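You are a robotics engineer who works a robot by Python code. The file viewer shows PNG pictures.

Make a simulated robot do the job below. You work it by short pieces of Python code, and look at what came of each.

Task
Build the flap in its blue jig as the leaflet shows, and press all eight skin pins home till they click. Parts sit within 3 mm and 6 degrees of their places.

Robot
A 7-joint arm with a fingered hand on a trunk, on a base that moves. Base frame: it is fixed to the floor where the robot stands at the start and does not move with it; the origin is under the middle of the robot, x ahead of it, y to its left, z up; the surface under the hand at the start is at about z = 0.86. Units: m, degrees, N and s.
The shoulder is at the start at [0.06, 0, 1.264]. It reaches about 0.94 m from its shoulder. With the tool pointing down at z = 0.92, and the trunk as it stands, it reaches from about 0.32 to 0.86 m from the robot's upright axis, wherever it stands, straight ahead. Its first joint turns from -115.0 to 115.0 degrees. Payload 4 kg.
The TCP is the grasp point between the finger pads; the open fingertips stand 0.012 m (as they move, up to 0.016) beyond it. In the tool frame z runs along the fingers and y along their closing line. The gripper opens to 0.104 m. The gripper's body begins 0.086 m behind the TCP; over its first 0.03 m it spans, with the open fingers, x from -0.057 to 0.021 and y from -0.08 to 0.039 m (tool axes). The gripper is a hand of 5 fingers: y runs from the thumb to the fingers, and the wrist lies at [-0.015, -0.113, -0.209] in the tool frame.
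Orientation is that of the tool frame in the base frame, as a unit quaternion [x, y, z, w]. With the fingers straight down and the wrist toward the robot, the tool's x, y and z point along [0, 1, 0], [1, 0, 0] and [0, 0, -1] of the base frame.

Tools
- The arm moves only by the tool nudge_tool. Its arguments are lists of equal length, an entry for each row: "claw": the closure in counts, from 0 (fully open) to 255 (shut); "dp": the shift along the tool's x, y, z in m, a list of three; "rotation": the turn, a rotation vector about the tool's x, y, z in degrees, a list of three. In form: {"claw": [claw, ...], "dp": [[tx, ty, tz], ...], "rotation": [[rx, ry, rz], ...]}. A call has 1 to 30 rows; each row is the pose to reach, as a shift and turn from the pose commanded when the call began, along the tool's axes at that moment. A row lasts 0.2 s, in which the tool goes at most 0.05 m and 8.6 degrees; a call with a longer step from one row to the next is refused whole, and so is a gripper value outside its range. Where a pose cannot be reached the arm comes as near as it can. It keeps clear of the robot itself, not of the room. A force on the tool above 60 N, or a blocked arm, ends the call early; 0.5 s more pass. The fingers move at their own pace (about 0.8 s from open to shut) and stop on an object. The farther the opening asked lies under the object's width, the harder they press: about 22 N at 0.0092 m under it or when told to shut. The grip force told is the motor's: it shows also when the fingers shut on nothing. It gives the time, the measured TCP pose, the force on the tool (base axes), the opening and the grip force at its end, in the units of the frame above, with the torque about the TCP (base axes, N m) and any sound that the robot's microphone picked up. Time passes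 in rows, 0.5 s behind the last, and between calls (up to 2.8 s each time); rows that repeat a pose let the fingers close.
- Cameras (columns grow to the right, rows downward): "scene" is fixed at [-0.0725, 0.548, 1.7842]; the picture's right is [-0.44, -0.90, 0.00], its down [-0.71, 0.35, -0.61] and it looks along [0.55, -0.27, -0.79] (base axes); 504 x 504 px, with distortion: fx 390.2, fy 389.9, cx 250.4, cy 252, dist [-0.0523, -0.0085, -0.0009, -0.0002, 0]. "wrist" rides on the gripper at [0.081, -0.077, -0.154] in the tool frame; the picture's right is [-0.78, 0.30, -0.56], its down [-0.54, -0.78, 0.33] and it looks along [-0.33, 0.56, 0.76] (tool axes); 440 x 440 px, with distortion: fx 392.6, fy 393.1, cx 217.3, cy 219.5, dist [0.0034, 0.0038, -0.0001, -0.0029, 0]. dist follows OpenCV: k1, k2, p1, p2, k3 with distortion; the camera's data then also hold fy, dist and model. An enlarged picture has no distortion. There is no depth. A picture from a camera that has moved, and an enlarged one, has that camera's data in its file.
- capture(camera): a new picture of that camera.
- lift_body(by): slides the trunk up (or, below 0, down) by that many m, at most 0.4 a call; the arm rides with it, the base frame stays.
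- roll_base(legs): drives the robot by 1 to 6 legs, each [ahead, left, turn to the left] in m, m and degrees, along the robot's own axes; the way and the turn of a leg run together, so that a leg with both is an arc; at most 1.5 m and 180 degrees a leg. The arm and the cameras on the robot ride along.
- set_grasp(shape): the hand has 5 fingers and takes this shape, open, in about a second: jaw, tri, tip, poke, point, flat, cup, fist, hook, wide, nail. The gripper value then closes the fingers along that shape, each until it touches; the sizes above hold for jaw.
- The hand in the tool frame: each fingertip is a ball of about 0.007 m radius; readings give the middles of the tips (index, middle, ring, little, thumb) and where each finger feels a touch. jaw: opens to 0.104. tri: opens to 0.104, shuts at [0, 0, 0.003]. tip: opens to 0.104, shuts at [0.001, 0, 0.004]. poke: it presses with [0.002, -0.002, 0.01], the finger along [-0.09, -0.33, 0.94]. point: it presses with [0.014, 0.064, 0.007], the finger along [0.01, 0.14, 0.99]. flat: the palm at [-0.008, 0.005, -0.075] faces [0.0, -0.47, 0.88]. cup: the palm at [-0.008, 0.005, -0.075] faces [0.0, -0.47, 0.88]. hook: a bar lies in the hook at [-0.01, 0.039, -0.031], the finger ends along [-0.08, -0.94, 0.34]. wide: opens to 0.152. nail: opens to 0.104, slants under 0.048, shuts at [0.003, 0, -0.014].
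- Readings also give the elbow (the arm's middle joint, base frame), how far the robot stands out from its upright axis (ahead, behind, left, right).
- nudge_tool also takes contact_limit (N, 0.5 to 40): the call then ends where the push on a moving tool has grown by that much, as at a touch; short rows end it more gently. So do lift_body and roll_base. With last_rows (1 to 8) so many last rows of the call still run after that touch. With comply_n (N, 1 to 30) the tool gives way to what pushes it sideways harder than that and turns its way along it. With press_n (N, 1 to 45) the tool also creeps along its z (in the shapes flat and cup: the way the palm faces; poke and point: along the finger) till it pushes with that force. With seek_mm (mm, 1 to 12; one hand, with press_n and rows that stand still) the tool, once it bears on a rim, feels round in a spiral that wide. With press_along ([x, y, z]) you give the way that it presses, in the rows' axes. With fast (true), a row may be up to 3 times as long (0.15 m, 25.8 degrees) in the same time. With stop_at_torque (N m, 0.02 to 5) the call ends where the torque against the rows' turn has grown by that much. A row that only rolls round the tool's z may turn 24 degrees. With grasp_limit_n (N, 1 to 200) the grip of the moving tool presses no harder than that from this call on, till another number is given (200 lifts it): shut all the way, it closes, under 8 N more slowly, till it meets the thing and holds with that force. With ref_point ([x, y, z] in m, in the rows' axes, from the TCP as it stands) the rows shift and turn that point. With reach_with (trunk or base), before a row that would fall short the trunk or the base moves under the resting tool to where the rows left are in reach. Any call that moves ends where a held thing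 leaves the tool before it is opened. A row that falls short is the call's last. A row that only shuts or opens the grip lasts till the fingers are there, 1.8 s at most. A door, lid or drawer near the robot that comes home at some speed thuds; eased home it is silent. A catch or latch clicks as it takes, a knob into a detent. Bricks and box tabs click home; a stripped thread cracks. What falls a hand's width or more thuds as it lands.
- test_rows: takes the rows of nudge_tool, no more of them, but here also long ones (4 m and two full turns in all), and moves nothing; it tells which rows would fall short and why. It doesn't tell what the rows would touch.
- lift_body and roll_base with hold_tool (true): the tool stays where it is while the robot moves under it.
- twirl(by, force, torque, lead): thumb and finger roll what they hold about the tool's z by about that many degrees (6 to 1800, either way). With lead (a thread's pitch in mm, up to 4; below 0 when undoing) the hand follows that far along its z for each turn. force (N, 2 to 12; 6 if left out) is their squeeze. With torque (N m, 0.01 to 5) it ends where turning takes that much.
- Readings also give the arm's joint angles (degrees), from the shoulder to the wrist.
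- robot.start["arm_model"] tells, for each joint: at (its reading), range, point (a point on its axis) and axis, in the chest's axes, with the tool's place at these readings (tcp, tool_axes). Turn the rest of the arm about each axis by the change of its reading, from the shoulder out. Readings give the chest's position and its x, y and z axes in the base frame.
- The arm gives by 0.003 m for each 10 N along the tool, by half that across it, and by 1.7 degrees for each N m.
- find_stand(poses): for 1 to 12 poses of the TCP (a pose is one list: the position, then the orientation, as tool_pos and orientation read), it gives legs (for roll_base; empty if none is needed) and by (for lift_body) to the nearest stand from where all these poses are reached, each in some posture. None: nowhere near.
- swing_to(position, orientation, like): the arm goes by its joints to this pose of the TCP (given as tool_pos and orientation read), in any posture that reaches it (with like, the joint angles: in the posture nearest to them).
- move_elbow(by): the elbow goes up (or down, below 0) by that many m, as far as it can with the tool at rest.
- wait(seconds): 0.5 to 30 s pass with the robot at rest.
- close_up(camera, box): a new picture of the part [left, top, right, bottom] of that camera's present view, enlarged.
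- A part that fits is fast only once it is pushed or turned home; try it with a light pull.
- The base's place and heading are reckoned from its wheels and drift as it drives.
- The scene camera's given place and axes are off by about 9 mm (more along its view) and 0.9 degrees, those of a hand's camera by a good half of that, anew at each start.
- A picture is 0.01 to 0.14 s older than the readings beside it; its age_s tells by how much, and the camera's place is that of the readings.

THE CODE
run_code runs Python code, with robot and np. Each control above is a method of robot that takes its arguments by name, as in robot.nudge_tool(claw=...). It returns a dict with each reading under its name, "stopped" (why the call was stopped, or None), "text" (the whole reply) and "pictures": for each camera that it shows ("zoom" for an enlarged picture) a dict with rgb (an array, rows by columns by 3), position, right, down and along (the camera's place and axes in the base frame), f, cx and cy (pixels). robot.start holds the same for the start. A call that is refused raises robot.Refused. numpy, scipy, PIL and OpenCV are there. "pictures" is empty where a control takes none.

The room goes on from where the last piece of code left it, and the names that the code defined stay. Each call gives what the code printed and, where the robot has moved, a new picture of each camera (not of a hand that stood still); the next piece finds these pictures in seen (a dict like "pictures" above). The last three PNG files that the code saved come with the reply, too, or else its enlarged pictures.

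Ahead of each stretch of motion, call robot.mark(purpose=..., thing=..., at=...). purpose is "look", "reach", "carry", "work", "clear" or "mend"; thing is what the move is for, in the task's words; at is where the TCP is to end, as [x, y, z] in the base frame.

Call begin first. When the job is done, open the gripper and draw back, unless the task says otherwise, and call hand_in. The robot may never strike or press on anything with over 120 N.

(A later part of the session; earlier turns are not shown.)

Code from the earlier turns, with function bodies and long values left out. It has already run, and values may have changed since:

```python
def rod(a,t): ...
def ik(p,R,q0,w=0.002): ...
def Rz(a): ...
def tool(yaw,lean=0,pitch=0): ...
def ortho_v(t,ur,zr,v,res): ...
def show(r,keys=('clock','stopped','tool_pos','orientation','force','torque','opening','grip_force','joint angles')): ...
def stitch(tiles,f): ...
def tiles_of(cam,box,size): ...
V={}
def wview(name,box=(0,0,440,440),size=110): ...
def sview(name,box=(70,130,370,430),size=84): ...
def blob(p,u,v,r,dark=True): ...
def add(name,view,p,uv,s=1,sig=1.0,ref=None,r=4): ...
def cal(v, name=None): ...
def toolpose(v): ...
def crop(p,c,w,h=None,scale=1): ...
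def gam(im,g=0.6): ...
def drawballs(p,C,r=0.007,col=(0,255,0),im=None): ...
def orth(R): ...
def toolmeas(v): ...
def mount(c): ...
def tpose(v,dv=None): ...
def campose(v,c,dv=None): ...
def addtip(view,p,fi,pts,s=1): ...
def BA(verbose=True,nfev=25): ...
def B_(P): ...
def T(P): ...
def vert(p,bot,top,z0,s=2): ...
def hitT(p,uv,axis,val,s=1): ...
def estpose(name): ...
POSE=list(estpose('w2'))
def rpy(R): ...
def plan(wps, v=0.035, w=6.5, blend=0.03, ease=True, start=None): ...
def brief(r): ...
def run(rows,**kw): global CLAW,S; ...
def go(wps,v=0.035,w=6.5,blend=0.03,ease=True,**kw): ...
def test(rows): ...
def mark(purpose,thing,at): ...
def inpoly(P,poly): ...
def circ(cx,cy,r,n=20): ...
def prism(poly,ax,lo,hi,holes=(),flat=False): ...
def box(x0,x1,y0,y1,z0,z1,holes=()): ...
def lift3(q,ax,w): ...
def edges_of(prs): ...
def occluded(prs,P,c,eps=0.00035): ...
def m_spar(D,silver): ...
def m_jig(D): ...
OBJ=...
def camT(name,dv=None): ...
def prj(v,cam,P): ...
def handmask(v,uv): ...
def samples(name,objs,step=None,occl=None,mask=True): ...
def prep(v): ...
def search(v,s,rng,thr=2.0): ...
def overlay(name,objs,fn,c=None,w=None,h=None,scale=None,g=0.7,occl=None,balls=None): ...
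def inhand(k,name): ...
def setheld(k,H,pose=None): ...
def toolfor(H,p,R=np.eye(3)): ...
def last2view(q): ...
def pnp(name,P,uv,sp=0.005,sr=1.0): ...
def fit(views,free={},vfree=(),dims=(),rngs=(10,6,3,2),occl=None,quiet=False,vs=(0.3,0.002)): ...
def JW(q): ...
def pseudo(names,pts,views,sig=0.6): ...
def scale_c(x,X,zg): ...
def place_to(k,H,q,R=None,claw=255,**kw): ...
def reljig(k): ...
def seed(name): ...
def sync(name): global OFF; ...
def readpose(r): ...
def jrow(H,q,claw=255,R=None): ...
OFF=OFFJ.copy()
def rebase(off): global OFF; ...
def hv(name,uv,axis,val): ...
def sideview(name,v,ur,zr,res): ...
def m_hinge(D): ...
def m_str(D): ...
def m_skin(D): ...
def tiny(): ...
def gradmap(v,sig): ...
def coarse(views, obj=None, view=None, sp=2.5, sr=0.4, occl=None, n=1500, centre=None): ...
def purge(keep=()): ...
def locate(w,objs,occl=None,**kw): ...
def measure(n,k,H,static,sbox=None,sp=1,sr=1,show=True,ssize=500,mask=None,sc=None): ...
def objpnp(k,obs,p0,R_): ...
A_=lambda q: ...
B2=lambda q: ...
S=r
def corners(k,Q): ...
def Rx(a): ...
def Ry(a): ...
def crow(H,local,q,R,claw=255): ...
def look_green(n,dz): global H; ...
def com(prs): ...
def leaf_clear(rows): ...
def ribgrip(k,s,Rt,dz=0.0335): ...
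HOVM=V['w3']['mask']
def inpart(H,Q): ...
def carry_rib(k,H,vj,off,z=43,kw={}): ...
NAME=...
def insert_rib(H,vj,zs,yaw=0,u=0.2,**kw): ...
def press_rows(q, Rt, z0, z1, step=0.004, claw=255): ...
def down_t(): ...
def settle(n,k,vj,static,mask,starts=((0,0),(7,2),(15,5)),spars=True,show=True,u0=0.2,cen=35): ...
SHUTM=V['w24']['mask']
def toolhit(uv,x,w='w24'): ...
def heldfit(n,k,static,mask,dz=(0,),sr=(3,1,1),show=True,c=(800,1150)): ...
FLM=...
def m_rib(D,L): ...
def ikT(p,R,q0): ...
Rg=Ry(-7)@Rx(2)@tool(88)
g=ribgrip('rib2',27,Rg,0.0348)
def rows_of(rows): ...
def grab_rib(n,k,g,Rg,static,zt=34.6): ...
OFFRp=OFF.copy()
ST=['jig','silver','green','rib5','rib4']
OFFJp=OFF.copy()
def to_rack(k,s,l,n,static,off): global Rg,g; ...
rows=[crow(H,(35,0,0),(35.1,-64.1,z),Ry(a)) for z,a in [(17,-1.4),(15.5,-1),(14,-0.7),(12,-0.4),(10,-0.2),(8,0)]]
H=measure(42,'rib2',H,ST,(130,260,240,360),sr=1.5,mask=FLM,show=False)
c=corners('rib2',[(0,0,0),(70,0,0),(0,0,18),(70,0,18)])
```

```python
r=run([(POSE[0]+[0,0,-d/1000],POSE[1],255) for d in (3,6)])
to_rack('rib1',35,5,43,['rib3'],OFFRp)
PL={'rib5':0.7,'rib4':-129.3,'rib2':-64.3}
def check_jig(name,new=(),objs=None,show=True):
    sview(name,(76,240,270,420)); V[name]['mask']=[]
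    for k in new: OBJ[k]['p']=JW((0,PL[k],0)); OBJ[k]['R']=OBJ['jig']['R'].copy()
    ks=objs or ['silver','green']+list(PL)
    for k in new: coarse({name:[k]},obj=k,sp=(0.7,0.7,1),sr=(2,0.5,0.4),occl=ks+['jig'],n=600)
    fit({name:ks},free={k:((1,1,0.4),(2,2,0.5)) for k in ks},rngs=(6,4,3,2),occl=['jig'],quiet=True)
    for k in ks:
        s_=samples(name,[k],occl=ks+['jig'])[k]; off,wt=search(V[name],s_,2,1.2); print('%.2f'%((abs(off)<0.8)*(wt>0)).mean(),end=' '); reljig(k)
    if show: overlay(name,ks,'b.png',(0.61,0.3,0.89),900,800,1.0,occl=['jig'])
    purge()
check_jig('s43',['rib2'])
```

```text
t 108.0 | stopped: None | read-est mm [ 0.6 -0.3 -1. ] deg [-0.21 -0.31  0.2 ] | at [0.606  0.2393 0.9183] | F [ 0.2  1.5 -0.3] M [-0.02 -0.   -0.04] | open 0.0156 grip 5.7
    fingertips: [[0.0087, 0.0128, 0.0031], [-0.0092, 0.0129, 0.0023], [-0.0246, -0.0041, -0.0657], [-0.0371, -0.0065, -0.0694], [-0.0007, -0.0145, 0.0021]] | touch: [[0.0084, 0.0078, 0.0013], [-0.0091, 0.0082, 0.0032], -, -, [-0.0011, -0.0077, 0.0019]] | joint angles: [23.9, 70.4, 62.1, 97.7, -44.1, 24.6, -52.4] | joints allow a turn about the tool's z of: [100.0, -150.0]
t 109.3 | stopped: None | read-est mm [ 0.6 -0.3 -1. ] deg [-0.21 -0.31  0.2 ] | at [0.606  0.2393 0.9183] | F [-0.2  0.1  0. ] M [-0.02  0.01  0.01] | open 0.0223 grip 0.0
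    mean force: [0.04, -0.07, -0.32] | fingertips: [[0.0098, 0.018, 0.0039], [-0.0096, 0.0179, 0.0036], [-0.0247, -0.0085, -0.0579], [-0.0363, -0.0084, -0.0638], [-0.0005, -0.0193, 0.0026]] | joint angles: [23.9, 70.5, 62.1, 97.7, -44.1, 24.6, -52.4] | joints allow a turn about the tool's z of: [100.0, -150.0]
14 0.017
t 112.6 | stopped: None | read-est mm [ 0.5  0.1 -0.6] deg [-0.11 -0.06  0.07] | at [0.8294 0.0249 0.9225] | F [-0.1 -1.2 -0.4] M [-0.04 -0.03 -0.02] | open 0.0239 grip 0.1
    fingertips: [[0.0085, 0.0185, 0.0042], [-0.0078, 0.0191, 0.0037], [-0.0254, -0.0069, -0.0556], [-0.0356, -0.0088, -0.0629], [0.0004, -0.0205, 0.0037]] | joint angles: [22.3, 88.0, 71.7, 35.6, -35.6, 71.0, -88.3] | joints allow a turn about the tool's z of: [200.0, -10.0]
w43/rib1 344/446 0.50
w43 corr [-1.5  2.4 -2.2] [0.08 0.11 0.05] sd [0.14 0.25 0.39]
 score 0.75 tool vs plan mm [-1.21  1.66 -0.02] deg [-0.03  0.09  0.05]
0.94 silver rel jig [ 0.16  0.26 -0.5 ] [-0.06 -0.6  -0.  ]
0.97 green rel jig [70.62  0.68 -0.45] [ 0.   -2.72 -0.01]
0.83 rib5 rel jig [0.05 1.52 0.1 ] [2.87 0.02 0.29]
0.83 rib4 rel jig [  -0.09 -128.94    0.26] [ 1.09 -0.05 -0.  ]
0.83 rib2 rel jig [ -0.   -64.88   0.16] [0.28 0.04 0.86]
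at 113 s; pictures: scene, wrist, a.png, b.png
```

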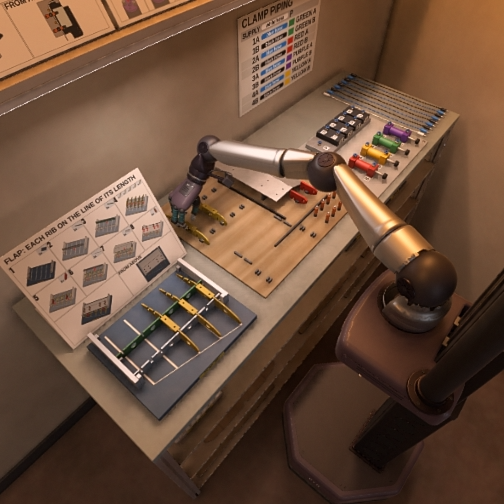

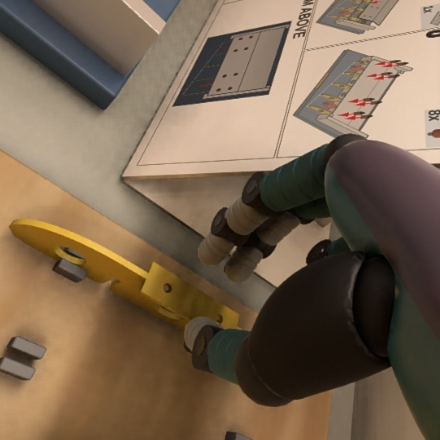

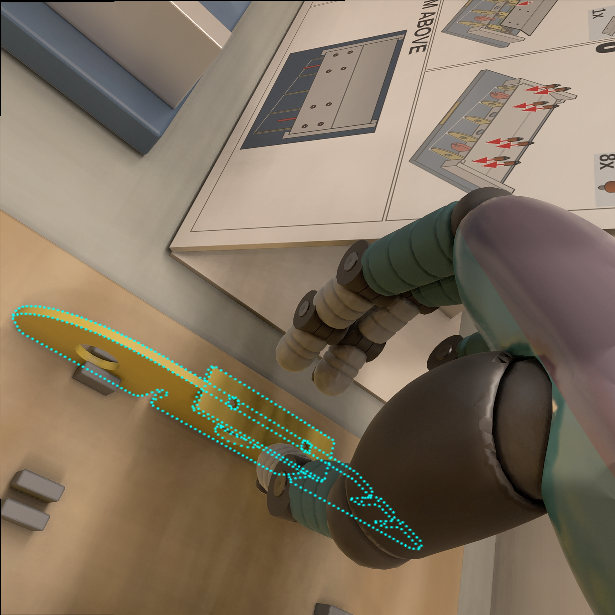

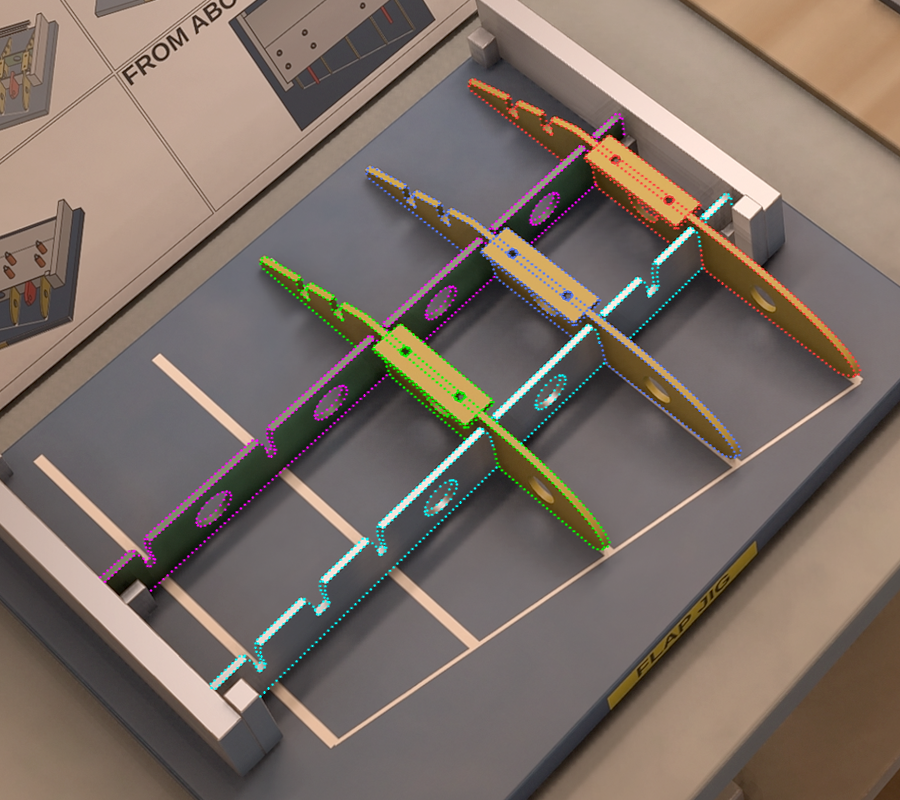

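```python
_locate=locate
def locate(w,objs,occl=None,**kw):
    if not objs: seed(w); return
    _locate(w,objs,occl,**kw)
OFFRp=OFF.copy()
H=grab_rib(44,'rib1',g,Rg,[],zt=34.2)
t=np.array(inpart(H,S['fingertips']))
if 30<t[[0,1,4],2].min() and t[[0,1,4],2].max()<37.5:
    r=carry_rib('rib1',H,65.5,OFFJp,z=44)
    ST=['jig','silver','green','rib5','rib2']
    if r is not None:
        H=measure(46,'rib1',H,ST,(90,280,220,400),sr=(3,2,2),mask=FLM,sc=(0.035,0,0),ssize=640)
        print('tips',inpart(H,S['fingertips']))
```

```text
t 113.6 | stopped: None | read-est mm [ 1.  -0.2  1. ] deg [-0.11 -0.06  0.07] | at [0.8294 0.0249 0.9045] | F [-1.4  0.4 -0.2] M [-0.01  0.05 -0.01] | open 0.0239 grip 0.1
    fingertips: [[0.0085, 0.0185, 0.0042], [-0.0078, 0.0191, 0.0037], [-0.0254, -0.0069, -0.0556], [-0.0356, -0.0088, -0.0629], [0.0004, -0.0205, 0.0037]] | joint angles: [21.3, 89.8, 71.2, 33.4, -35.5, 70.7, -89.9] | joints allow a turn about the tool's z of: [190.0, -10.0]
w44/rib1 379/506 0.60
w44 corr [-1.6  2.4 -3.1] [0.09 0.19 0.08] sd [0.07 0.2  0.31]
 score 0.73 tool vs plan mm [1.58 0.49 0.13] deg [-0.08  0.11  0.06]
tips [[ 28.8  19.8  33.3]
 [ 45.   19.8  35.3]
 [ 35.6 -19.5  33.8]]
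trim -0.15000000000000036 0.15000000000000568
t 115.1 | stopped: None | read-est mm [-0.6 -1.9 -1.4] deg [-0.03 -0.17  0.01] | at [0.831  0.0252 0.9048] | F [1.  0.1 1.1] M [0.01 0.02 0.  ] | open 0.0104 grip 5.9
    fingertips: [[0.0088, 0.0116, 0.0044], [-0.0094, 0.0111, 0.0039], [-0.0245, -0.0078, -0.0608], [-0.0358, -0.0072, -0.0663], [0.0005, -0.016, 0.0032]] | touch: [[0.009, 0.0057, 0.0038], [-0.0092, 0.0051, 0.0036], -, -, [-0.0002, -0.0104, 0.0037]] | joint angles: [21.4, 89.8, 71.2, 33.5, -35.5, 70.6, -90.0] | joints allow a turn about the tool's z of: [190.0, -10.0]
  start 0 0.52 [0.1123 1.2779 0.6639] [5.2 0.3 0. ]
tips [array([28.2, 14.4, 31.3]), array([46.2, 13.4, 33.5]), array([ 54.7,  -0.9, 100.5]), array([ 65.5,  -0.2, 107. ]), array([ 35.4, -13.3,  35.3])] touch [array([27.7,  8.5, 32.3]), array([45.8,  7.5, 34.2]), None, None, array([36.3, -7.7, 34.4])]
18 rows, leaflet 0.019
every row is in reach
t 119.3 | stopped: None | read-est mm [-1.8  0.2 -1.5] deg [ 0.08 -0.14 -0.17] | at [0.6141 0.3714 0.9616] | F [-0.1 -0.4 -0.4] M [0.01 0.   0.03] | open 0.0098 grip 6.3
    fingertips: [[0.009, 0.01, 0.004], [-0.0088, 0.0119, 0.0036], [-0.0251, -0.0046, -0.0652], [-0.0373, -0.0049, -0.0704], [0.0005, -0.016, 0.0032]] | touch: [[0.0086, 0.0053, 0.0045], [-0.0095, 0.0056, 0.0035], -, -, [0.0007, -0.0091, 0.0029]] | joint angles: [-1.2, 64.9, 57.4, 80.1, -42.8, 34.2, -33.4] | joints allow a turn about the tool's z of: [190.0, -90.0]
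w46/jig 432/487 0.58  w46/silver 423/444 0.29  w46/green 165/172 0.52  w46/rib5 174/249 0.41
w46 corr [-3.9  0.5 -1.3] [0.31 0.14 0.03] sd [0.06 0.06 0.1 ]
 score 0.86 tool vs plan mm [-3.1   0.46 -1.01] deg [ 0.34 -0.07 -0.13]
 held score 0.75
w46/rib1 321/441 0.65  w46/jig 432/487 0.60  w46/silver 425/441 0.29  w46/green 165/171 0.46  w46/rib5 174/249 0.42  s46/rib1 285/488 0.21
rib1 p [574.39 365.9  924.09] rot [-3.56  1.38  1.3 ] sd [0.11 0.06 0.19] [0.11 0.19 0.07]
w46 corr [-3.9  0.5 -1.3] [0.3  0.15 0.03] sd [0.06 0.05 0.09]
rib1 rel jig [-3.25 62.93 43.61] [-3.62  1.14  1.3 ]
in hand [ 0.0396 -0.0048  0.0335] [  5.229    4.7136 -86.5665]
tips [array([28. , 13.2, 32.7]), array([45.7, 14.1, 35.1]), array([ 53.3,  -2.7, 105.3]), array([ 64.8,  -3.6, 111.8]), array([ 34.8, -13.2,  34.5])]
at 119 s; pictures: scene, wrist, a.png
```

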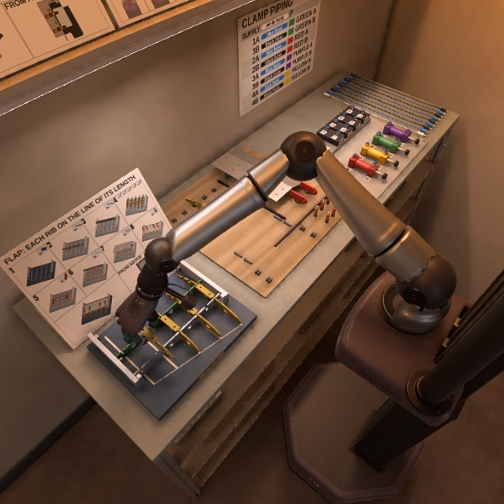

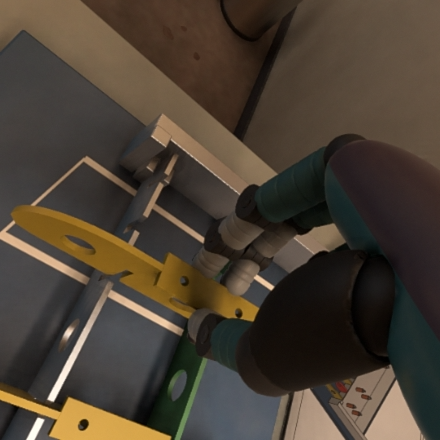

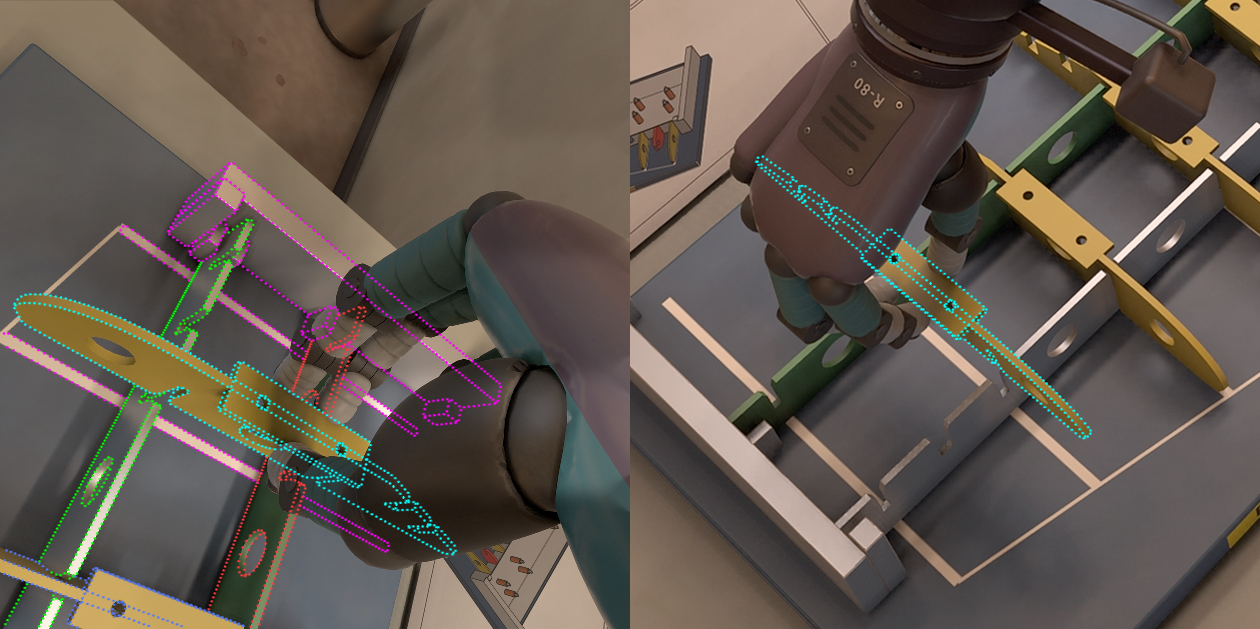

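```python
NV=[46]
def nv(): NV[0]+=1; return NV[0]
def rib_in(k,H,vj,ST,sbox,zend=5,first=True):
    if first: run(plan([crow(H,(35,0,0),(35,vj,38),np.eye(3)),crow(H,(35,0,0),(35,vj,20.5),np.eye(3))],v=0.007,w=2.5,blend=0.0))
    for it in range(3):
        H=measure(nv(),k,H,ST,sbox,sr=1.5,mask=FLM,show=False)
        c=np.array(corners(k,[(0,0,0),(70,0,0),(0,0,18),(70,0,18)])); e=max(abs(c[0,0]),abs(c[2,1]-vj),abs(c[3,1]-vj)); print(c.ravel(),'err',e)
        if e<1.1: break
        if it==2 or e>4: return H,False
        run([crow(H,(35,0,0),(35,vj,20.5),np.eye(3))])
    z0=min(19.5,c[:2,2].mean()-0.7)
    run([crow(H,(35,0,0),(35,vj,z),np.eye(3)) for z in [z0,z0-1.7]+[x for x in(14.5,12.5,10,7.5,5) if x>=zend]])
    H=measure(nv(),k,H,ST,sbox,sr=1.5,mask=FLM,show=False)
    c=np.array(corners(k,[(0,0,0),(70,0,0),(0,0,18),(70,0,18)])); print(c.ravel(),'tips',inpart(H,S['fingertips']))
    return H,bool(c[:2,2].max()<max(zend+3,12))
H,ok=rib_in('rib1',H,65.5,ST,(100,290,200,390)); print(ok)
```

```text
t 120.8 | stopped: None | read-est mm [ 1.  -1.9  0.8] deg [-0.39  0.06  0.15] | at [0.6136 0.3712 0.9385] | F [ 0.6  0.4 -0.1] M [ 0.   -0.01  0.  ] | open 0.0098 grip 6.0
    fingertips: [[0.009, 0.01, 0.004], [-0.0088, 0.0119, 0.0036], [-0.0251, -0.0046, -0.0652], [-0.0373, -0.0049, -0.0704], [0.0005, -0.016, 0.0032]] | touch: [[0.0095, 0.005, 0.0054], [-0.0088, 0.0064, 0.0042], -, -, [0.0009, -0.0103, 0.003]] | joint angles: [0.4, 67.1, 56.3, 82.4, -43.8, 27.4, -33.7] | joints allow a turn about the tool's z of: [210.0, -110.0]
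w47/jig 390/512 0.76  w47/silver 448/478 0.36  w47/green 111/155 0.98  w47/rib5 132/183 0.34
w47 corr [-3.8  1.  -2.2] [0.56 0.25 0.03] sd [0.04 0.03 0.11]
 score 0.86 tool vs plan mm [ 0.96 -0.63 -0.55] deg [0.15 0.31 0.19]
 held score 0.78
w47/rib1 319/428 0.62  w47/jig 374/512 0.76  w47/silver 448/476 0.33  w47/green 132/158 0.76  w47/rib5 133/182 0.37  s47/rib1 279/510 0.26
rib1 p [578.53 368.02 900.3 ] rot [0.69 0.17 0.31] sd [0.11 0.06 0.15] [0.12 0.19 0.07]
w47 corr [-3.8  1.  -2.3] [0.61 0.24 0.05] sd [0.04 0.03 0.1 ]
rib1 rel jig [ 0.99 65.02 19.85] [ 0.63 -0.08  0.32]
in hand [ 0.0395 -0.0046  0.0337] [  5.296    4.0711 -86.4824]
[ 0.99 65.02 19.85 70.99 65.41 19.95  0.97 64.82 37.84 70.97 65.21 37.95] err 0.99
t 122.7 | stopped: None | read-est mm [ 0.8 -0.3  0.4] deg [-0.46 -0.54 -0.2 ] | at [0.6136 0.3713 0.9229] | F [-0.2  0.1  0.3] M [ 0.03  0.03 -0.01] | open 0.0104 grip 5.9
    fingertips: [[0.0093, 0.0106, 0.0042], [-0.0088, 0.0119, 0.0036], [-0.025, -0.0039, -0.065], [-0.0373, -0.0049, -0.0704], [0.0005, -0.016, 0.0032]] | touch: [[0.0089, 0.0056, 0.0035], [-0.0094, 0.0058, 0.0046], -, -, [0.0001, -0.0098, 0.0031]] | joint angles: [-0.5, 68.1, 55.1, 82.4, -45.9, 26.1, -31.7] | joints allow a turn about the tool's z of: [200.0, -100.0]
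w48/jig 346/447 0.94  w48/silver 455/491 0.22  w48/green 57/145 0.60  w48/rib5 158/193 0.39
w48 corr [-4.4  0.8 -1.7] [0.51 0.21 0.05] sd [0.04 0.04 0.12]
 score 0.82 tool vs plan mm [ 0.11 -0.03  0.12] deg [ 0.1  -0.32 -0.17]
 held score 0.78
w48/rib1 322/422 0.64  w48/jig 346/446 0.90  w48/silver 454/490 0.24  w48/green 50/144 0.48  w48/rib5 157/193 0.46  s48/rib1 254/471 0.27
rib1 p [577.74 368.29 885.42] rot [-0.49 -0.56 -0.21] sd [0.11 0.07 0.15] [0.13 0.2  0.08]
w48 corr [-4.4  0.7 -1.6] [0.44 0.21 0.03] sd [0.04 0.04 0.12]
rib1 rel jig [ 0.27 65.28  4.95] [-0.55 -0.8  -0.21]
in hand [ 0.0395 -0.0049  0.0338] [  4.4678   4.1172 -86.4836]
[ 0.27 65.28  4.95 70.26 65.03  5.94  0.02 65.45 22.95 70.01 65.2  23.93] tips [array([28.1, 13.9, 32.3]), array([46.1, 14.1, 34.6]), array([ 54.6,  -2.1, 104.5]), array([ 66.3,  -3.8, 111.1]), array([ 35.1, -13.2,  34.2])]
True
at 123 s; pictures: scene, wrist, a.png
```

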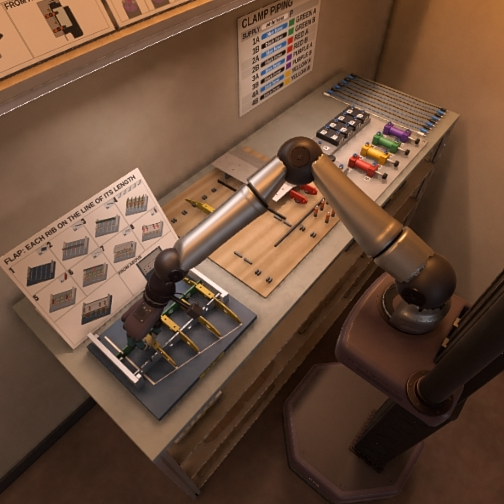

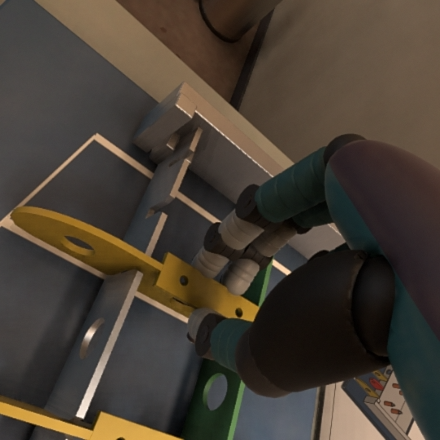

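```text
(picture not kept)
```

```python
OFFJp2=OFF.copy(); PL['rib1']=65.5
to_rack('rib3',36,7,nv(),[],OFFRp)
check_jig('s49',['rib1'],show=False)
```

```text
t 124.2 | stopped: None | read-est mm [ 0.2 -0.5  1. ] deg [-0.49 -0.22 -0.01] | at [0.6137 0.3713 0.9231] | F [-0.2 -0.6 -0.8] M [0.02 0.02 0.01] | open 0.0205 grip 0.1
    mean force: [-0.14, -0.16, -0.09] | fingertips: [[0.0076, 0.0179, 0.0048], [-0.0084, 0.0188, 0.004], [-0.0256, -0.0064, -0.0556], [-0.0357, -0.0068, -0.0621], [0.0005, -0.02, 0.0026]] | joint angles: [-0.5, 68.0, 55.1, 82.4, -45.9, 26.1, -31.7] | joints allow a turn about the tool's z of: [200.0, -100.0]
19 0.113
t 129.2 | stopped: None | read-est mm [1.7 0.8 5.9] deg [-0.67 -0.28  0.26] | at [ 0.8305 -0.0714  0.9222] | F [ 0.7 -0.4 -0.1] M [-0.01  0.    0.02] | open 0.0219 grip 0.1
    fingertips: [[0.0084, 0.019, 0.0046], [-0.0085, 0.0192, 0.0038], [-0.0246, -0.0077, -0.055], [-0.0378, -0.0085, -0.0624], [-0.001, -0.0209, 0.0035]] | joint angles: [26.8, 88.7, 72.6, 28.0, -35.6, 78.1, -97.9] | joints allow a turn about the tool's z of: [210.0, -10.0]
w49/rib3 304/438 0.72
w49 corr [ 0.3  1.2 -3.3] [0.12 0.19 0.23] sd [0.15 0.28 0.42]
 score 0.7 tool vs plan mm [2.76 0.08 4.77] deg [-0.56 -0.1   0.48]
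0.94 silver rel jig [ 0.16  0.29 -0.5 ] [-0.06 -0.59 -0.  ]
0.97 green rel jig [70.62  0.71 -0.46] [ 0.02 -0.58 -0.  ]
0.82 rib5 rel jig [0.06 1.51 0.1 ] [2.72 0.   0.3 ]
0.83 rib4 rel jig [  -0.1  -128.96    0.26] [ 0.93 -0.07  0.01]
0.84 rib2 rel jig [  0.01 -64.91   0.15] [ 0.16 -0.01  0.86]
0.79 rib1 rel jig [ 0.02 65.08  0.1 ] [-0.53  0.07 -0.06]
at 129 s; pictures: scene, wrist, a.png
```

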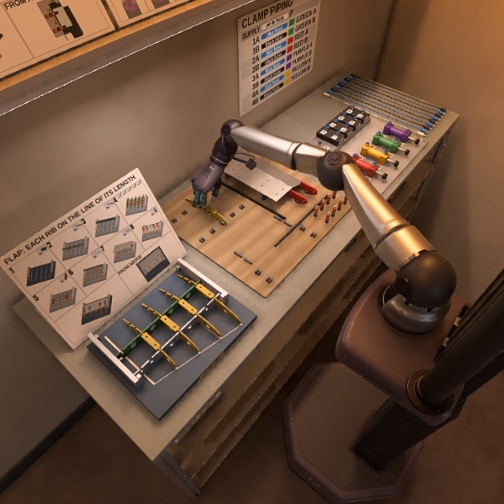

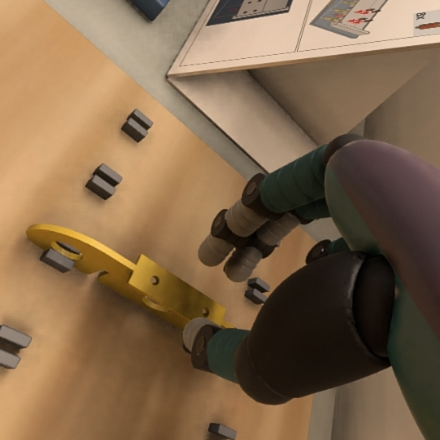

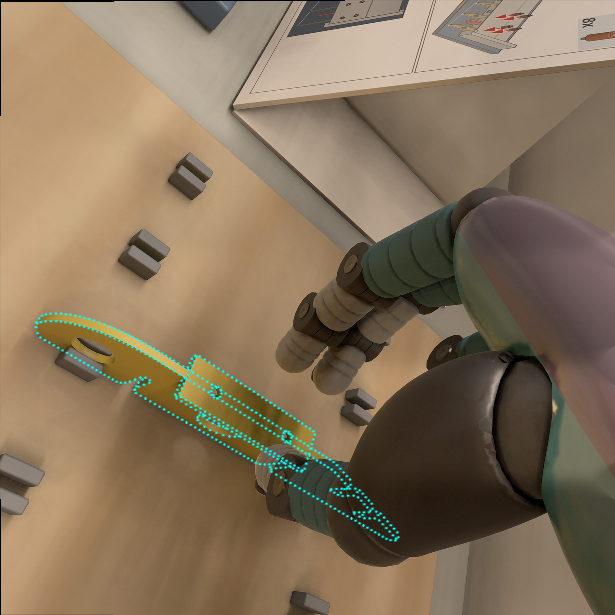

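```python
n=nv(); nv()
H=grab_rib(n,'rib3',g,Rg,[],zt=34.2)
t=np.array(inpart(H,S['fingertips']))
if 30<t[[0,1,4],2].min() and t[[0,1,4],2].max()<37.5:
    r=carry_rib('rib3',H,130.5,OFFJp2,z=50)
    ST=['jig','silver','green','rib1']
    if r is not None:
        H=measure(nv(),'rib3',H,ST,(76,300,196,420),sr=(3,2,2),mask=FLM,sc=(0.035,0,0),ssize=640)
        print('tips',inpart(H,S['fingertips']))
```

```text
t 130.5 | stopped: None | read-est mm [ 0.1  0.7 -0.2] deg [-0.28  0.22 -0.3 ] | at [ 0.8305 -0.0714  0.9042] | F [-0.1 -0.5  0. ] M [-0.    0.01 -0.02] | open 0.0219 grip 0.1
    fingertips: [[0.0084, 0.019, 0.0046], [-0.0085, 0.0192, 0.0038], [-0.0246, -0.0077, -0.055], [-0.0378, -0.0085, -0.0624], [-0.001, -0.0209, 0.0035]] | joint angles: [27.1, 90.5, 72.1, 28.4, -35.3, 76.5, -98.5] | joints allow a turn about the tool's z of: [210.0, -10.0]
w50/rib3 312/463 0.85
w50 corr [-0.1  1.4 -2.9] [0.15 0.27 0.43] sd [0.09 0.23 0.35]
 score 0.71 tool vs plan mm [-0.23  0.41  0.03] deg [-0.11  0.44  0.09]
tips [[ 28.2  20.2  32.7]
 [ 44.8  19.8  35.4]
 [ 36.1 -20.   34. ]]
trim -0.0 0.17500000000000426
t 131.6 | stopped: None | read-est mm [-0.1  0.4 -0.3] deg [-0.28 -0.19 -0.4 ] | at [ 0.8303 -0.071   0.9044] | F [-0.9  0.1 -0.9] M [ 0.01 -0.   -0.02] | open 0.0095 grip 5.9
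    fingertips: [[0.0083, 0.0108, 0.0059], [-0.0086, 0.0122, 0.0037], [-0.0252, -0.007, -0.0588], [-0.0358, -0.0078, -0.0638], [0.0004, -0.0149, 0.0028]] | touch: [[0.0092, 0.006, 0.0025], [-0.0085, 0.0071, 0.0045], -, -, [0.0003, -0.0083, 0.0031]] | joint angles: [27.1, 90.6, 72.0, 28.4, -35.3, 76.4, -98.5] | joints allow a turn about the tool's z of: [210.0, -10.0]
  start 0 0.39 [-0.1802 -0.0887  1.2582] [1.6 0.5 0.2]
tips [array([28.2, 12.9, 29.9]), array([44.7, 13.7, 34.2]), array([52.9, -5.3, 98.4]), array([ 62.8,  -6.4, 104.7]), array([ 34.8, -13. ,  34.2])] touch [array([26.7,  8.1, 33.2]), array([44.6,  8.6, 33.4]), None, None, array([35.1, -6.5, 33.8])]
at 132 s; pictures: scene, wrist, a.png
```

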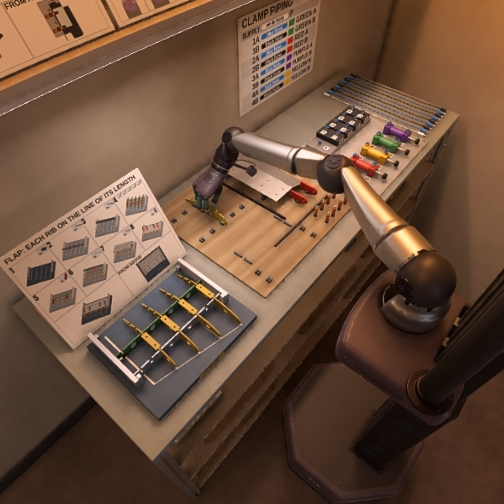

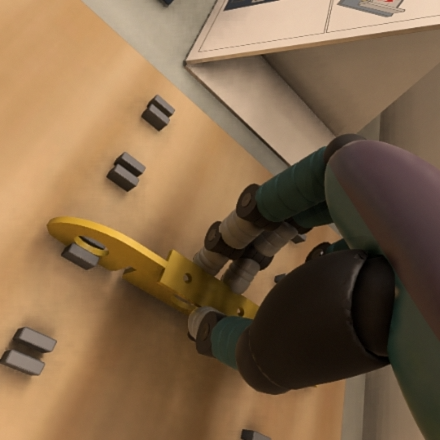

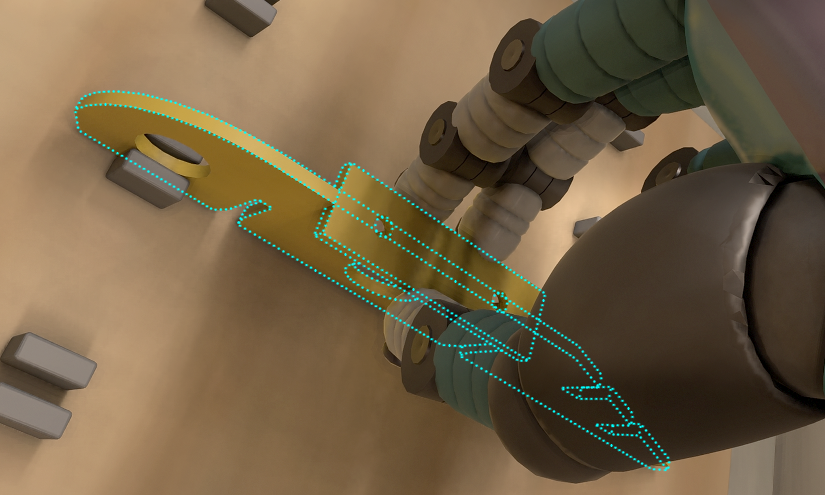

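```python
p0,Rr=POSE[0].copy(),POSE[1].copy(); a=p0+[-0.002,0,0.0016]; Rn=Ry(1.3)@Rr
mark('mend',NAME['rib3'],a)
r=run([(p0,Rr,205),(p0,Rr,205),(a,Rn,205),(a,Rn,205),(a,Rn,255)],grasp_limit_n=6)
OBJ['rib3']['p']=np.array([0.79478,-0.07192,0.8666]); OBJ['rib3']['R']=np.eye(3)
H=heldfit(nv(),'rib3',[],FLM,show=False)
t=np.array(inpart(H,S['fingertips']))
if 30.8<t[[0,1,4],2].min() and t[[0,1,4],2].max()<37.3:
    r=carry_rib('rib3',H,130.5,OFFJp2,z=50)
    ST=['jig','silver','green','rib1']
    if r is not None:
        H=measure(nv(),'rib3',H,ST,(76,300,196,420),sr=(3,2,2),mask=FLM,sc=(0.035,0,0),ssize=640)
        print('tips',inpart(H,S['fingertips']))
```

```text
t 134.4 | stopped: None | read-est mm [0.3 0.  1.3] deg [ 0.3  -0.57 -0.47] | at [ 0.8283 -0.071   0.906 ] | F [-0.1  0.4  2.2] M [0.02 0.01 0.  ] | open 0.0126 grip 6.4
    mean force: [-0.08, -0.16, 0.6] | fingertips: [[0.0081, 0.0124, 0.0043], [-0.0087, 0.0133, 0.0042], [-0.024, -0.0071, -0.0587], [-0.0352, -0.0077, -0.0645], [0.0005, -0.0122, 0.0032]] | touch: [[0.0084, 0.0085, 0.005], [-0.009, 0.0086, 0.0058], -, -, [-0.0001, -0.0089, 0.0042]] | joint angles: [26.4, 90.6, 72.1, 26.8, -34.9, 78.1, -98.3] | joints allow a turn about the tool's z of: [210.0, -10.0]
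  start 0 0.43 [-0.5279 -0.9549  0.0068] [-2.7  0.3  0.1]
tips [array([26.6, 12.9, 35.4]), array([43.3, 13.2, 37.2]), array([ 51.8, -11.7,  99.8]), array([ 62.3, -13.1, 106.6]), array([ 33.3, -12. ,  35.6])] touch [array([26.3,  9.1, 34.5]), array([43.6,  8.6, 35.3]), None, None, array([34.1, -8.6, 34.9])]
21 rows, leaflet 0.113
every row is in reach
t 135.5 | stopped: stopped in row 4: the held thing left the tool; the commanded pose is now the measured one | read-est mm [0. 0. 0.] deg [0. 0. 0.] | at [ 0.822  -0.072   0.9258] | F [-0.2  0.3 -1.2] M [0.02 0.04 0.  ] | open 0.0014 grip 0.0
    fingertips: [[0.0085, 0.0079, 0.0043], [-0.0089, 0.006, 0.004], [-0.0253, -0.006, -0.0548], [-0.036, -0.0097, -0.0624], [0.001, -0.0076, 0.0029]] | joint angles: [27.2, 89.7, 74.6, 28.0, -37.1, 79.1, -96.6] | joints allow a turn about the tool's z of: [210.0, -10.0] | stopped in row 4: the held thing left the tool; the commanded pose is now the measured one
w53/jig 7/7 0.06
w53 corr [-2.6  1.5  2.1] [0.13 0.08 0.11] sd [2.48 4.09 3.28]
 score 0.96 tool vs plan mm [3.72 1.17 3.83] deg [ 0.2   0.1  -0.06]
 held score 0.21
w53/rib3 66/398 0.89  w53/jig 7/7 0.05
rib3 p [790.31 -76.14 890.43] rot [-2.36  1.34  4.67] sd [1.32 1.38 1.35] [0.59 1.06 0.53]
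w53 corr [-2.2  1.7  1.5] [0.23 0.18 0.18] sd [1.34 1.62 1.58]
rib3 rel jig [ 212.84 -379.14   11.33] [-2.43  1.09  4.67]
in hand [ 0.039  -0.0078  0.0349] [  2.2794   8.1228 -82.9782]
tips [array([28.2, 10. , 34.9]), array([45.1,  6. , 37.1]), array([ 52.7, -11.4,  96.3]), array([ 61.9, -16.8, 104.8]), array([33.6, -6.3, 36. ])]
at 136 s; pictures: scene, wrist, a.png
```

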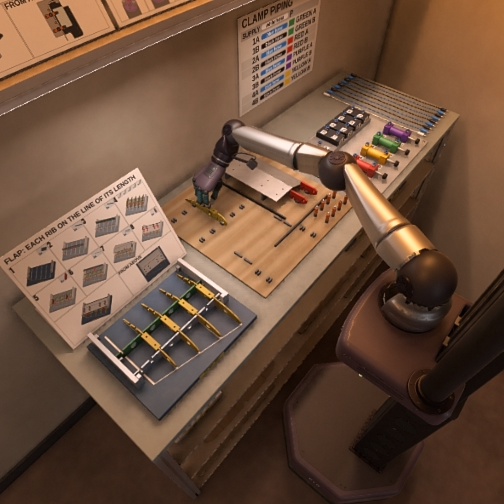

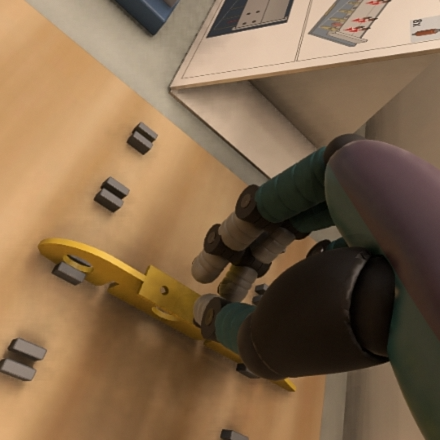

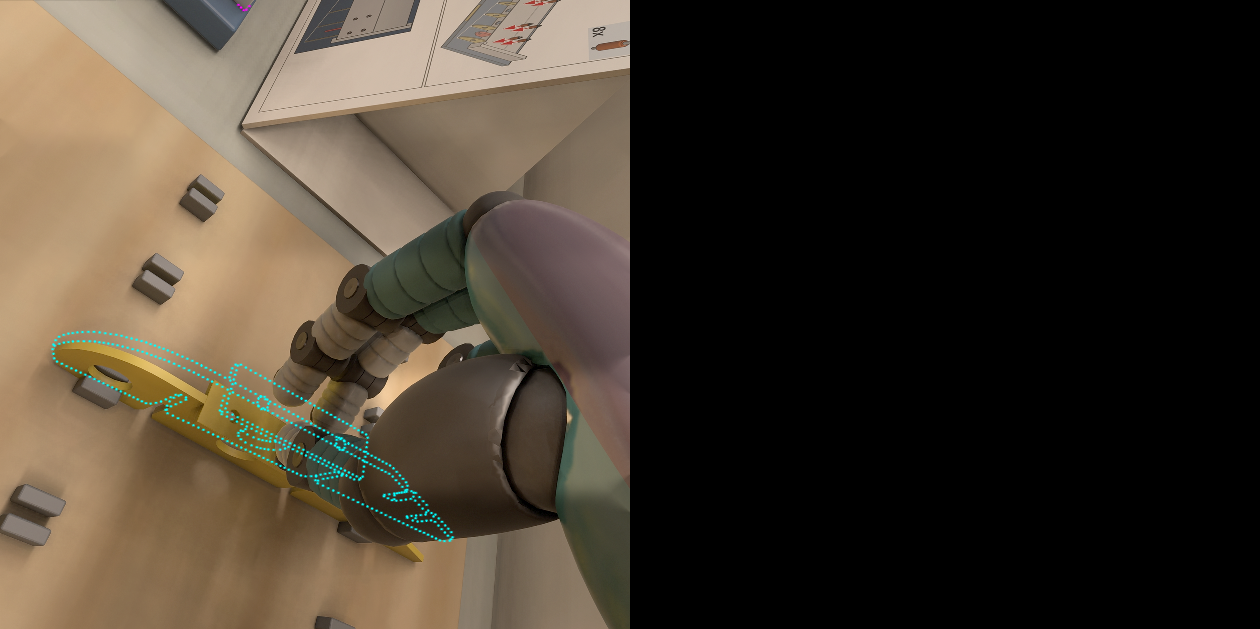

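```python
OFF=OFFRp.copy(); POSE[:]=readpose(S)
OBJ['rib3']['p']=np.array([0.79478,-0.07192,0.8666]); OBJ['rib3']['R']=np.eye(3)
sview('s53',(160,172,250,256)); V['s53']['mask']=[]
fit({'s53':['rib3']},free={'rib3':((1.5,0.5,0.1),(2,0.1,0.3))},rngs=(8,5,3,2))
V['w53']['mask']=SHUTM; locate('w53',['rib3'],sp=3); sync('w53')
Rg=Ry(-5.5)@Rx(1)@tool(88); g=ribgrip('rib3',35,Rg,0.034)
mark('mend',NAME['rib3'],g)
run([(POSE[0]+[0.002,0,-0.001],Rg,195),(g+[-0.001,0,0.017],Rg,195)])
n=nv(); nv(); H=grab_rib(n,'rib3',g,Rg,[],zt=33.9)
```

```text
s53/rib3 338/412 0.24
rib3 p [794.85 -71.98 866.6 ] rot [-0.14  0.02  0.  ] sd [0.24 0.22 0.1 ] [0.43 0.09 0.12]
w53/rib3 310/481 0.32
w53 corr [-1.7  2.   0.1] [-0.03 -0.11  0.15] sd [0.11 0.28 0.49]
 score 0.7 tool vs plan mm [ 1.67 -0.07  2.53] deg [ 0.03 -0.09 -0.02]
t 136.4 | stopped: None | read-est mm [ 0.5 -0.4  0.2] deg [ 0.21 -0.22 -0.26] | at [ 0.8286 -0.0715  0.9209] | F [-0.1  0.6 -0.9] M [-0.02 -0.01  0.03] | open 0.0244 grip 0.1
    fingertips: [[0.0091, 0.0189, 0.0034], [-0.0076, 0.0199, 0.0044], [-0.0253, -0.006, -0.0548], [-0.0362, -0.0084, -0.0622], [0.0, -0.0193, 0.0027]] | joint angles: [26.2, 90.6, 74.4, 26.0, -37.1, 79.3, -97.7] | joints allow a turn about the tool's z of: [210.0, 0.0]
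t 137.5 | stopped: None | read-est mm [ 1.3 -0.7  0.8] deg [ 0.21 -0.22 -0.26] | at [ 0.8296 -0.0715  0.9039] | F [-0.1  0.   0.6] M [ 0.04 -0.01  0.01] | open 0.0244 grip 0.0
    fingertips: [[0.0091, 0.0189, 0.0034], [-0.0076, 0.0199, 0.0044], [-0.0253, -0.006, -0.0548], [-0.0362, -0.0084, -0.0622], [0.0, -0.0193, 0.0027]] | joint angles: [25.2, 92.2, 74.0, 24.0, -36.9, 79.0, -99.1] | joints allow a turn about the tool's z of: [200.0, 0.0]
w54/rib3 300/471 0.68
w54 corr [-0.6  2.3 -3. ] [0.2  0.09 0.51] sd [0.07 0.21 0.33]
 score 0.66 tool vs plan mm [ 1.98 -0.45 -2.81] deg [ 0.38 -0.13  0.18]
tips [[ 28.5  19.2  30.8]
 [ 45.2  19.7  31.4]
 [ 36.4 -19.2  31.2]]
trim -0.125 2.75
t 139.3 | stopped: None | read-est mm [-0.5  0.5  0.3] deg [-0.17 -0.09 -0.45] | at [ 0.8315 -0.072   0.9038] | F [ 0.2 -0.1  0.7] M [0.04 0.01 0.02] | open 0.013 grip 6.3
    mean force: [-0.29, 0.12, -0.12] | fingertips: [[0.0089, 0.0119, 0.0037], [-0.0082, 0.0131, 0.0037], [-0.0244, -0.0064, -0.0612], [-0.0358, -0.0082, -0.0674], [0.0, -0.0137, 0.0031]] | touch: [[0.009, 0.0067, 0.0041], [-0.0088, 0.0086, 0.0037], -, -, [-0.0005, -0.0085, 0.0026]] | joint angles: [25.5, 91.9, 73.9, 24.4, -36.9, 79.0, -98.9] | joints allow a turn about the tool's z of: [210.0, 0.0]
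  start 0 0.39 [0.6428 0.0188 0.4987] [2.  0.  0.1]
tips [array([27.9, 13.3, 32.1]), array([44.9, 14. , 33.8]), array([ 54. ,  -5.4, 100.1]), array([ 64.7,  -7.5, 107.4]), array([ 35.9, -12.6,  33.7])] touch [array([27.7,  8.1, 31.7]), array([45.4,  9.4, 33.9]), None, None, array([36.5, -7.4, 34.3])]
at 139 s; pictures: scene, wrist, a.png
```

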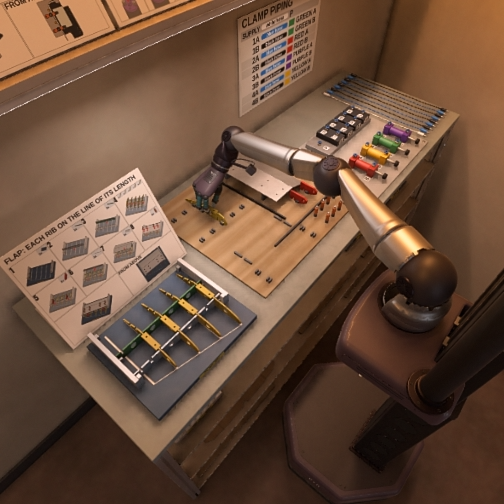

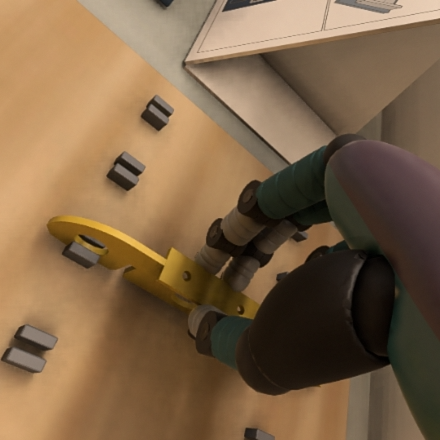

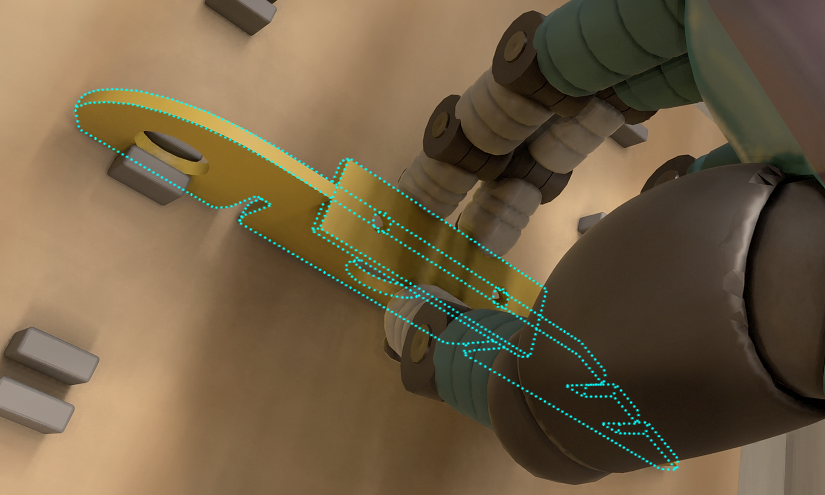

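```python
r=carry_rib('rib3',H,130.5,OFFJp2,z=50)
ST=['jig','silver','green','rib1']
if r is not None and not r['stopped']:
    H=measure(nv(),'rib3',H,ST,(76,300,196,420),sr=(3,2,2),mask=FLM,sc=(0.035,0,0),ssize=640)
    print('tips',inpart(H,S['fingertips']))
```

```text
21 rows, leaflet 0.115
every row is in reach
t 144.9 | stopped: None | read-est mm [ 3.1 -0.6 -5.1] deg [-0.61  0.14 -0.36] | at [0.614  0.4346 0.9671] | F [ 0.2  0.1 -0.6] M [-0.03  0.   -0.02] | open 0.0122 grip 6.2
    fingertips: [[0.0091, 0.0114, 0.0041], [-0.0085, 0.0127, 0.0035], [-0.0244, -0.0046, -0.0657], [-0.0362, -0.0052, -0.071], [-0.0005, -0.0126, 0.0021]] | touch: [[0.0081, 0.0102, -0.0044], [-0.0079, 0.0075, 0.0037], -, -, [-0.0008, -0.0065, 0.0018]] | joint angles: [-9.2, 68.0, 56.3, 71.1, -40.8, 33.7, -33.4] | joints allow a turn about the tool's z of: [160.0, -70.0]
w56/jig 223/317 0.37  w56/silver 243/264 0.34  w56/green 163/172 0.38  w56/rib1 133/201 0.25
w56 corr [-5.1  1.5 -1.5] [ 0.49  0.14 -0.09] sd [0.08 0.07 0.12]
 score 0.77 tool vs plan mm [ 2.08  1.02 -5.42] deg [-0.06  0.22 -0.52]
 held score 0.26
w56/rib3 90/386 0.90  w56/jig 201/319 0.42  w56/silver 243/259 0.37  w56/green 164/172 0.38  w56/rib1 133/201 0.24  s56/rib3 95/480 0.67
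rib3 p [580.71 432.22 923.93] rot [0.6  0.3  1.39] sd [0.32 0.25 0.43] [0.34 0.25 0.16]
w56 corr [-5.1  1.5 -1.4] [ 0.49  0.16 -0.09] sd [0.07 0.07 0.12]
rib3 rel jig [  3.07 129.25  43.42] [0.54 0.05 1.39]
in hand [ 0.0385 -0.0045  0.0345] [  5.1948   3.3374 -86.2669]
tips [array([27.4, 14.8, 32.8]), array([44.9, 15. , 35. ]), array([ 53. ,  -1.6, 105.7]), array([ 64.2,  -2.9, 112.2]), array([35.1, -9.7, 36.1])]
at 145 s; pictures: scene, wrist, a.png
```

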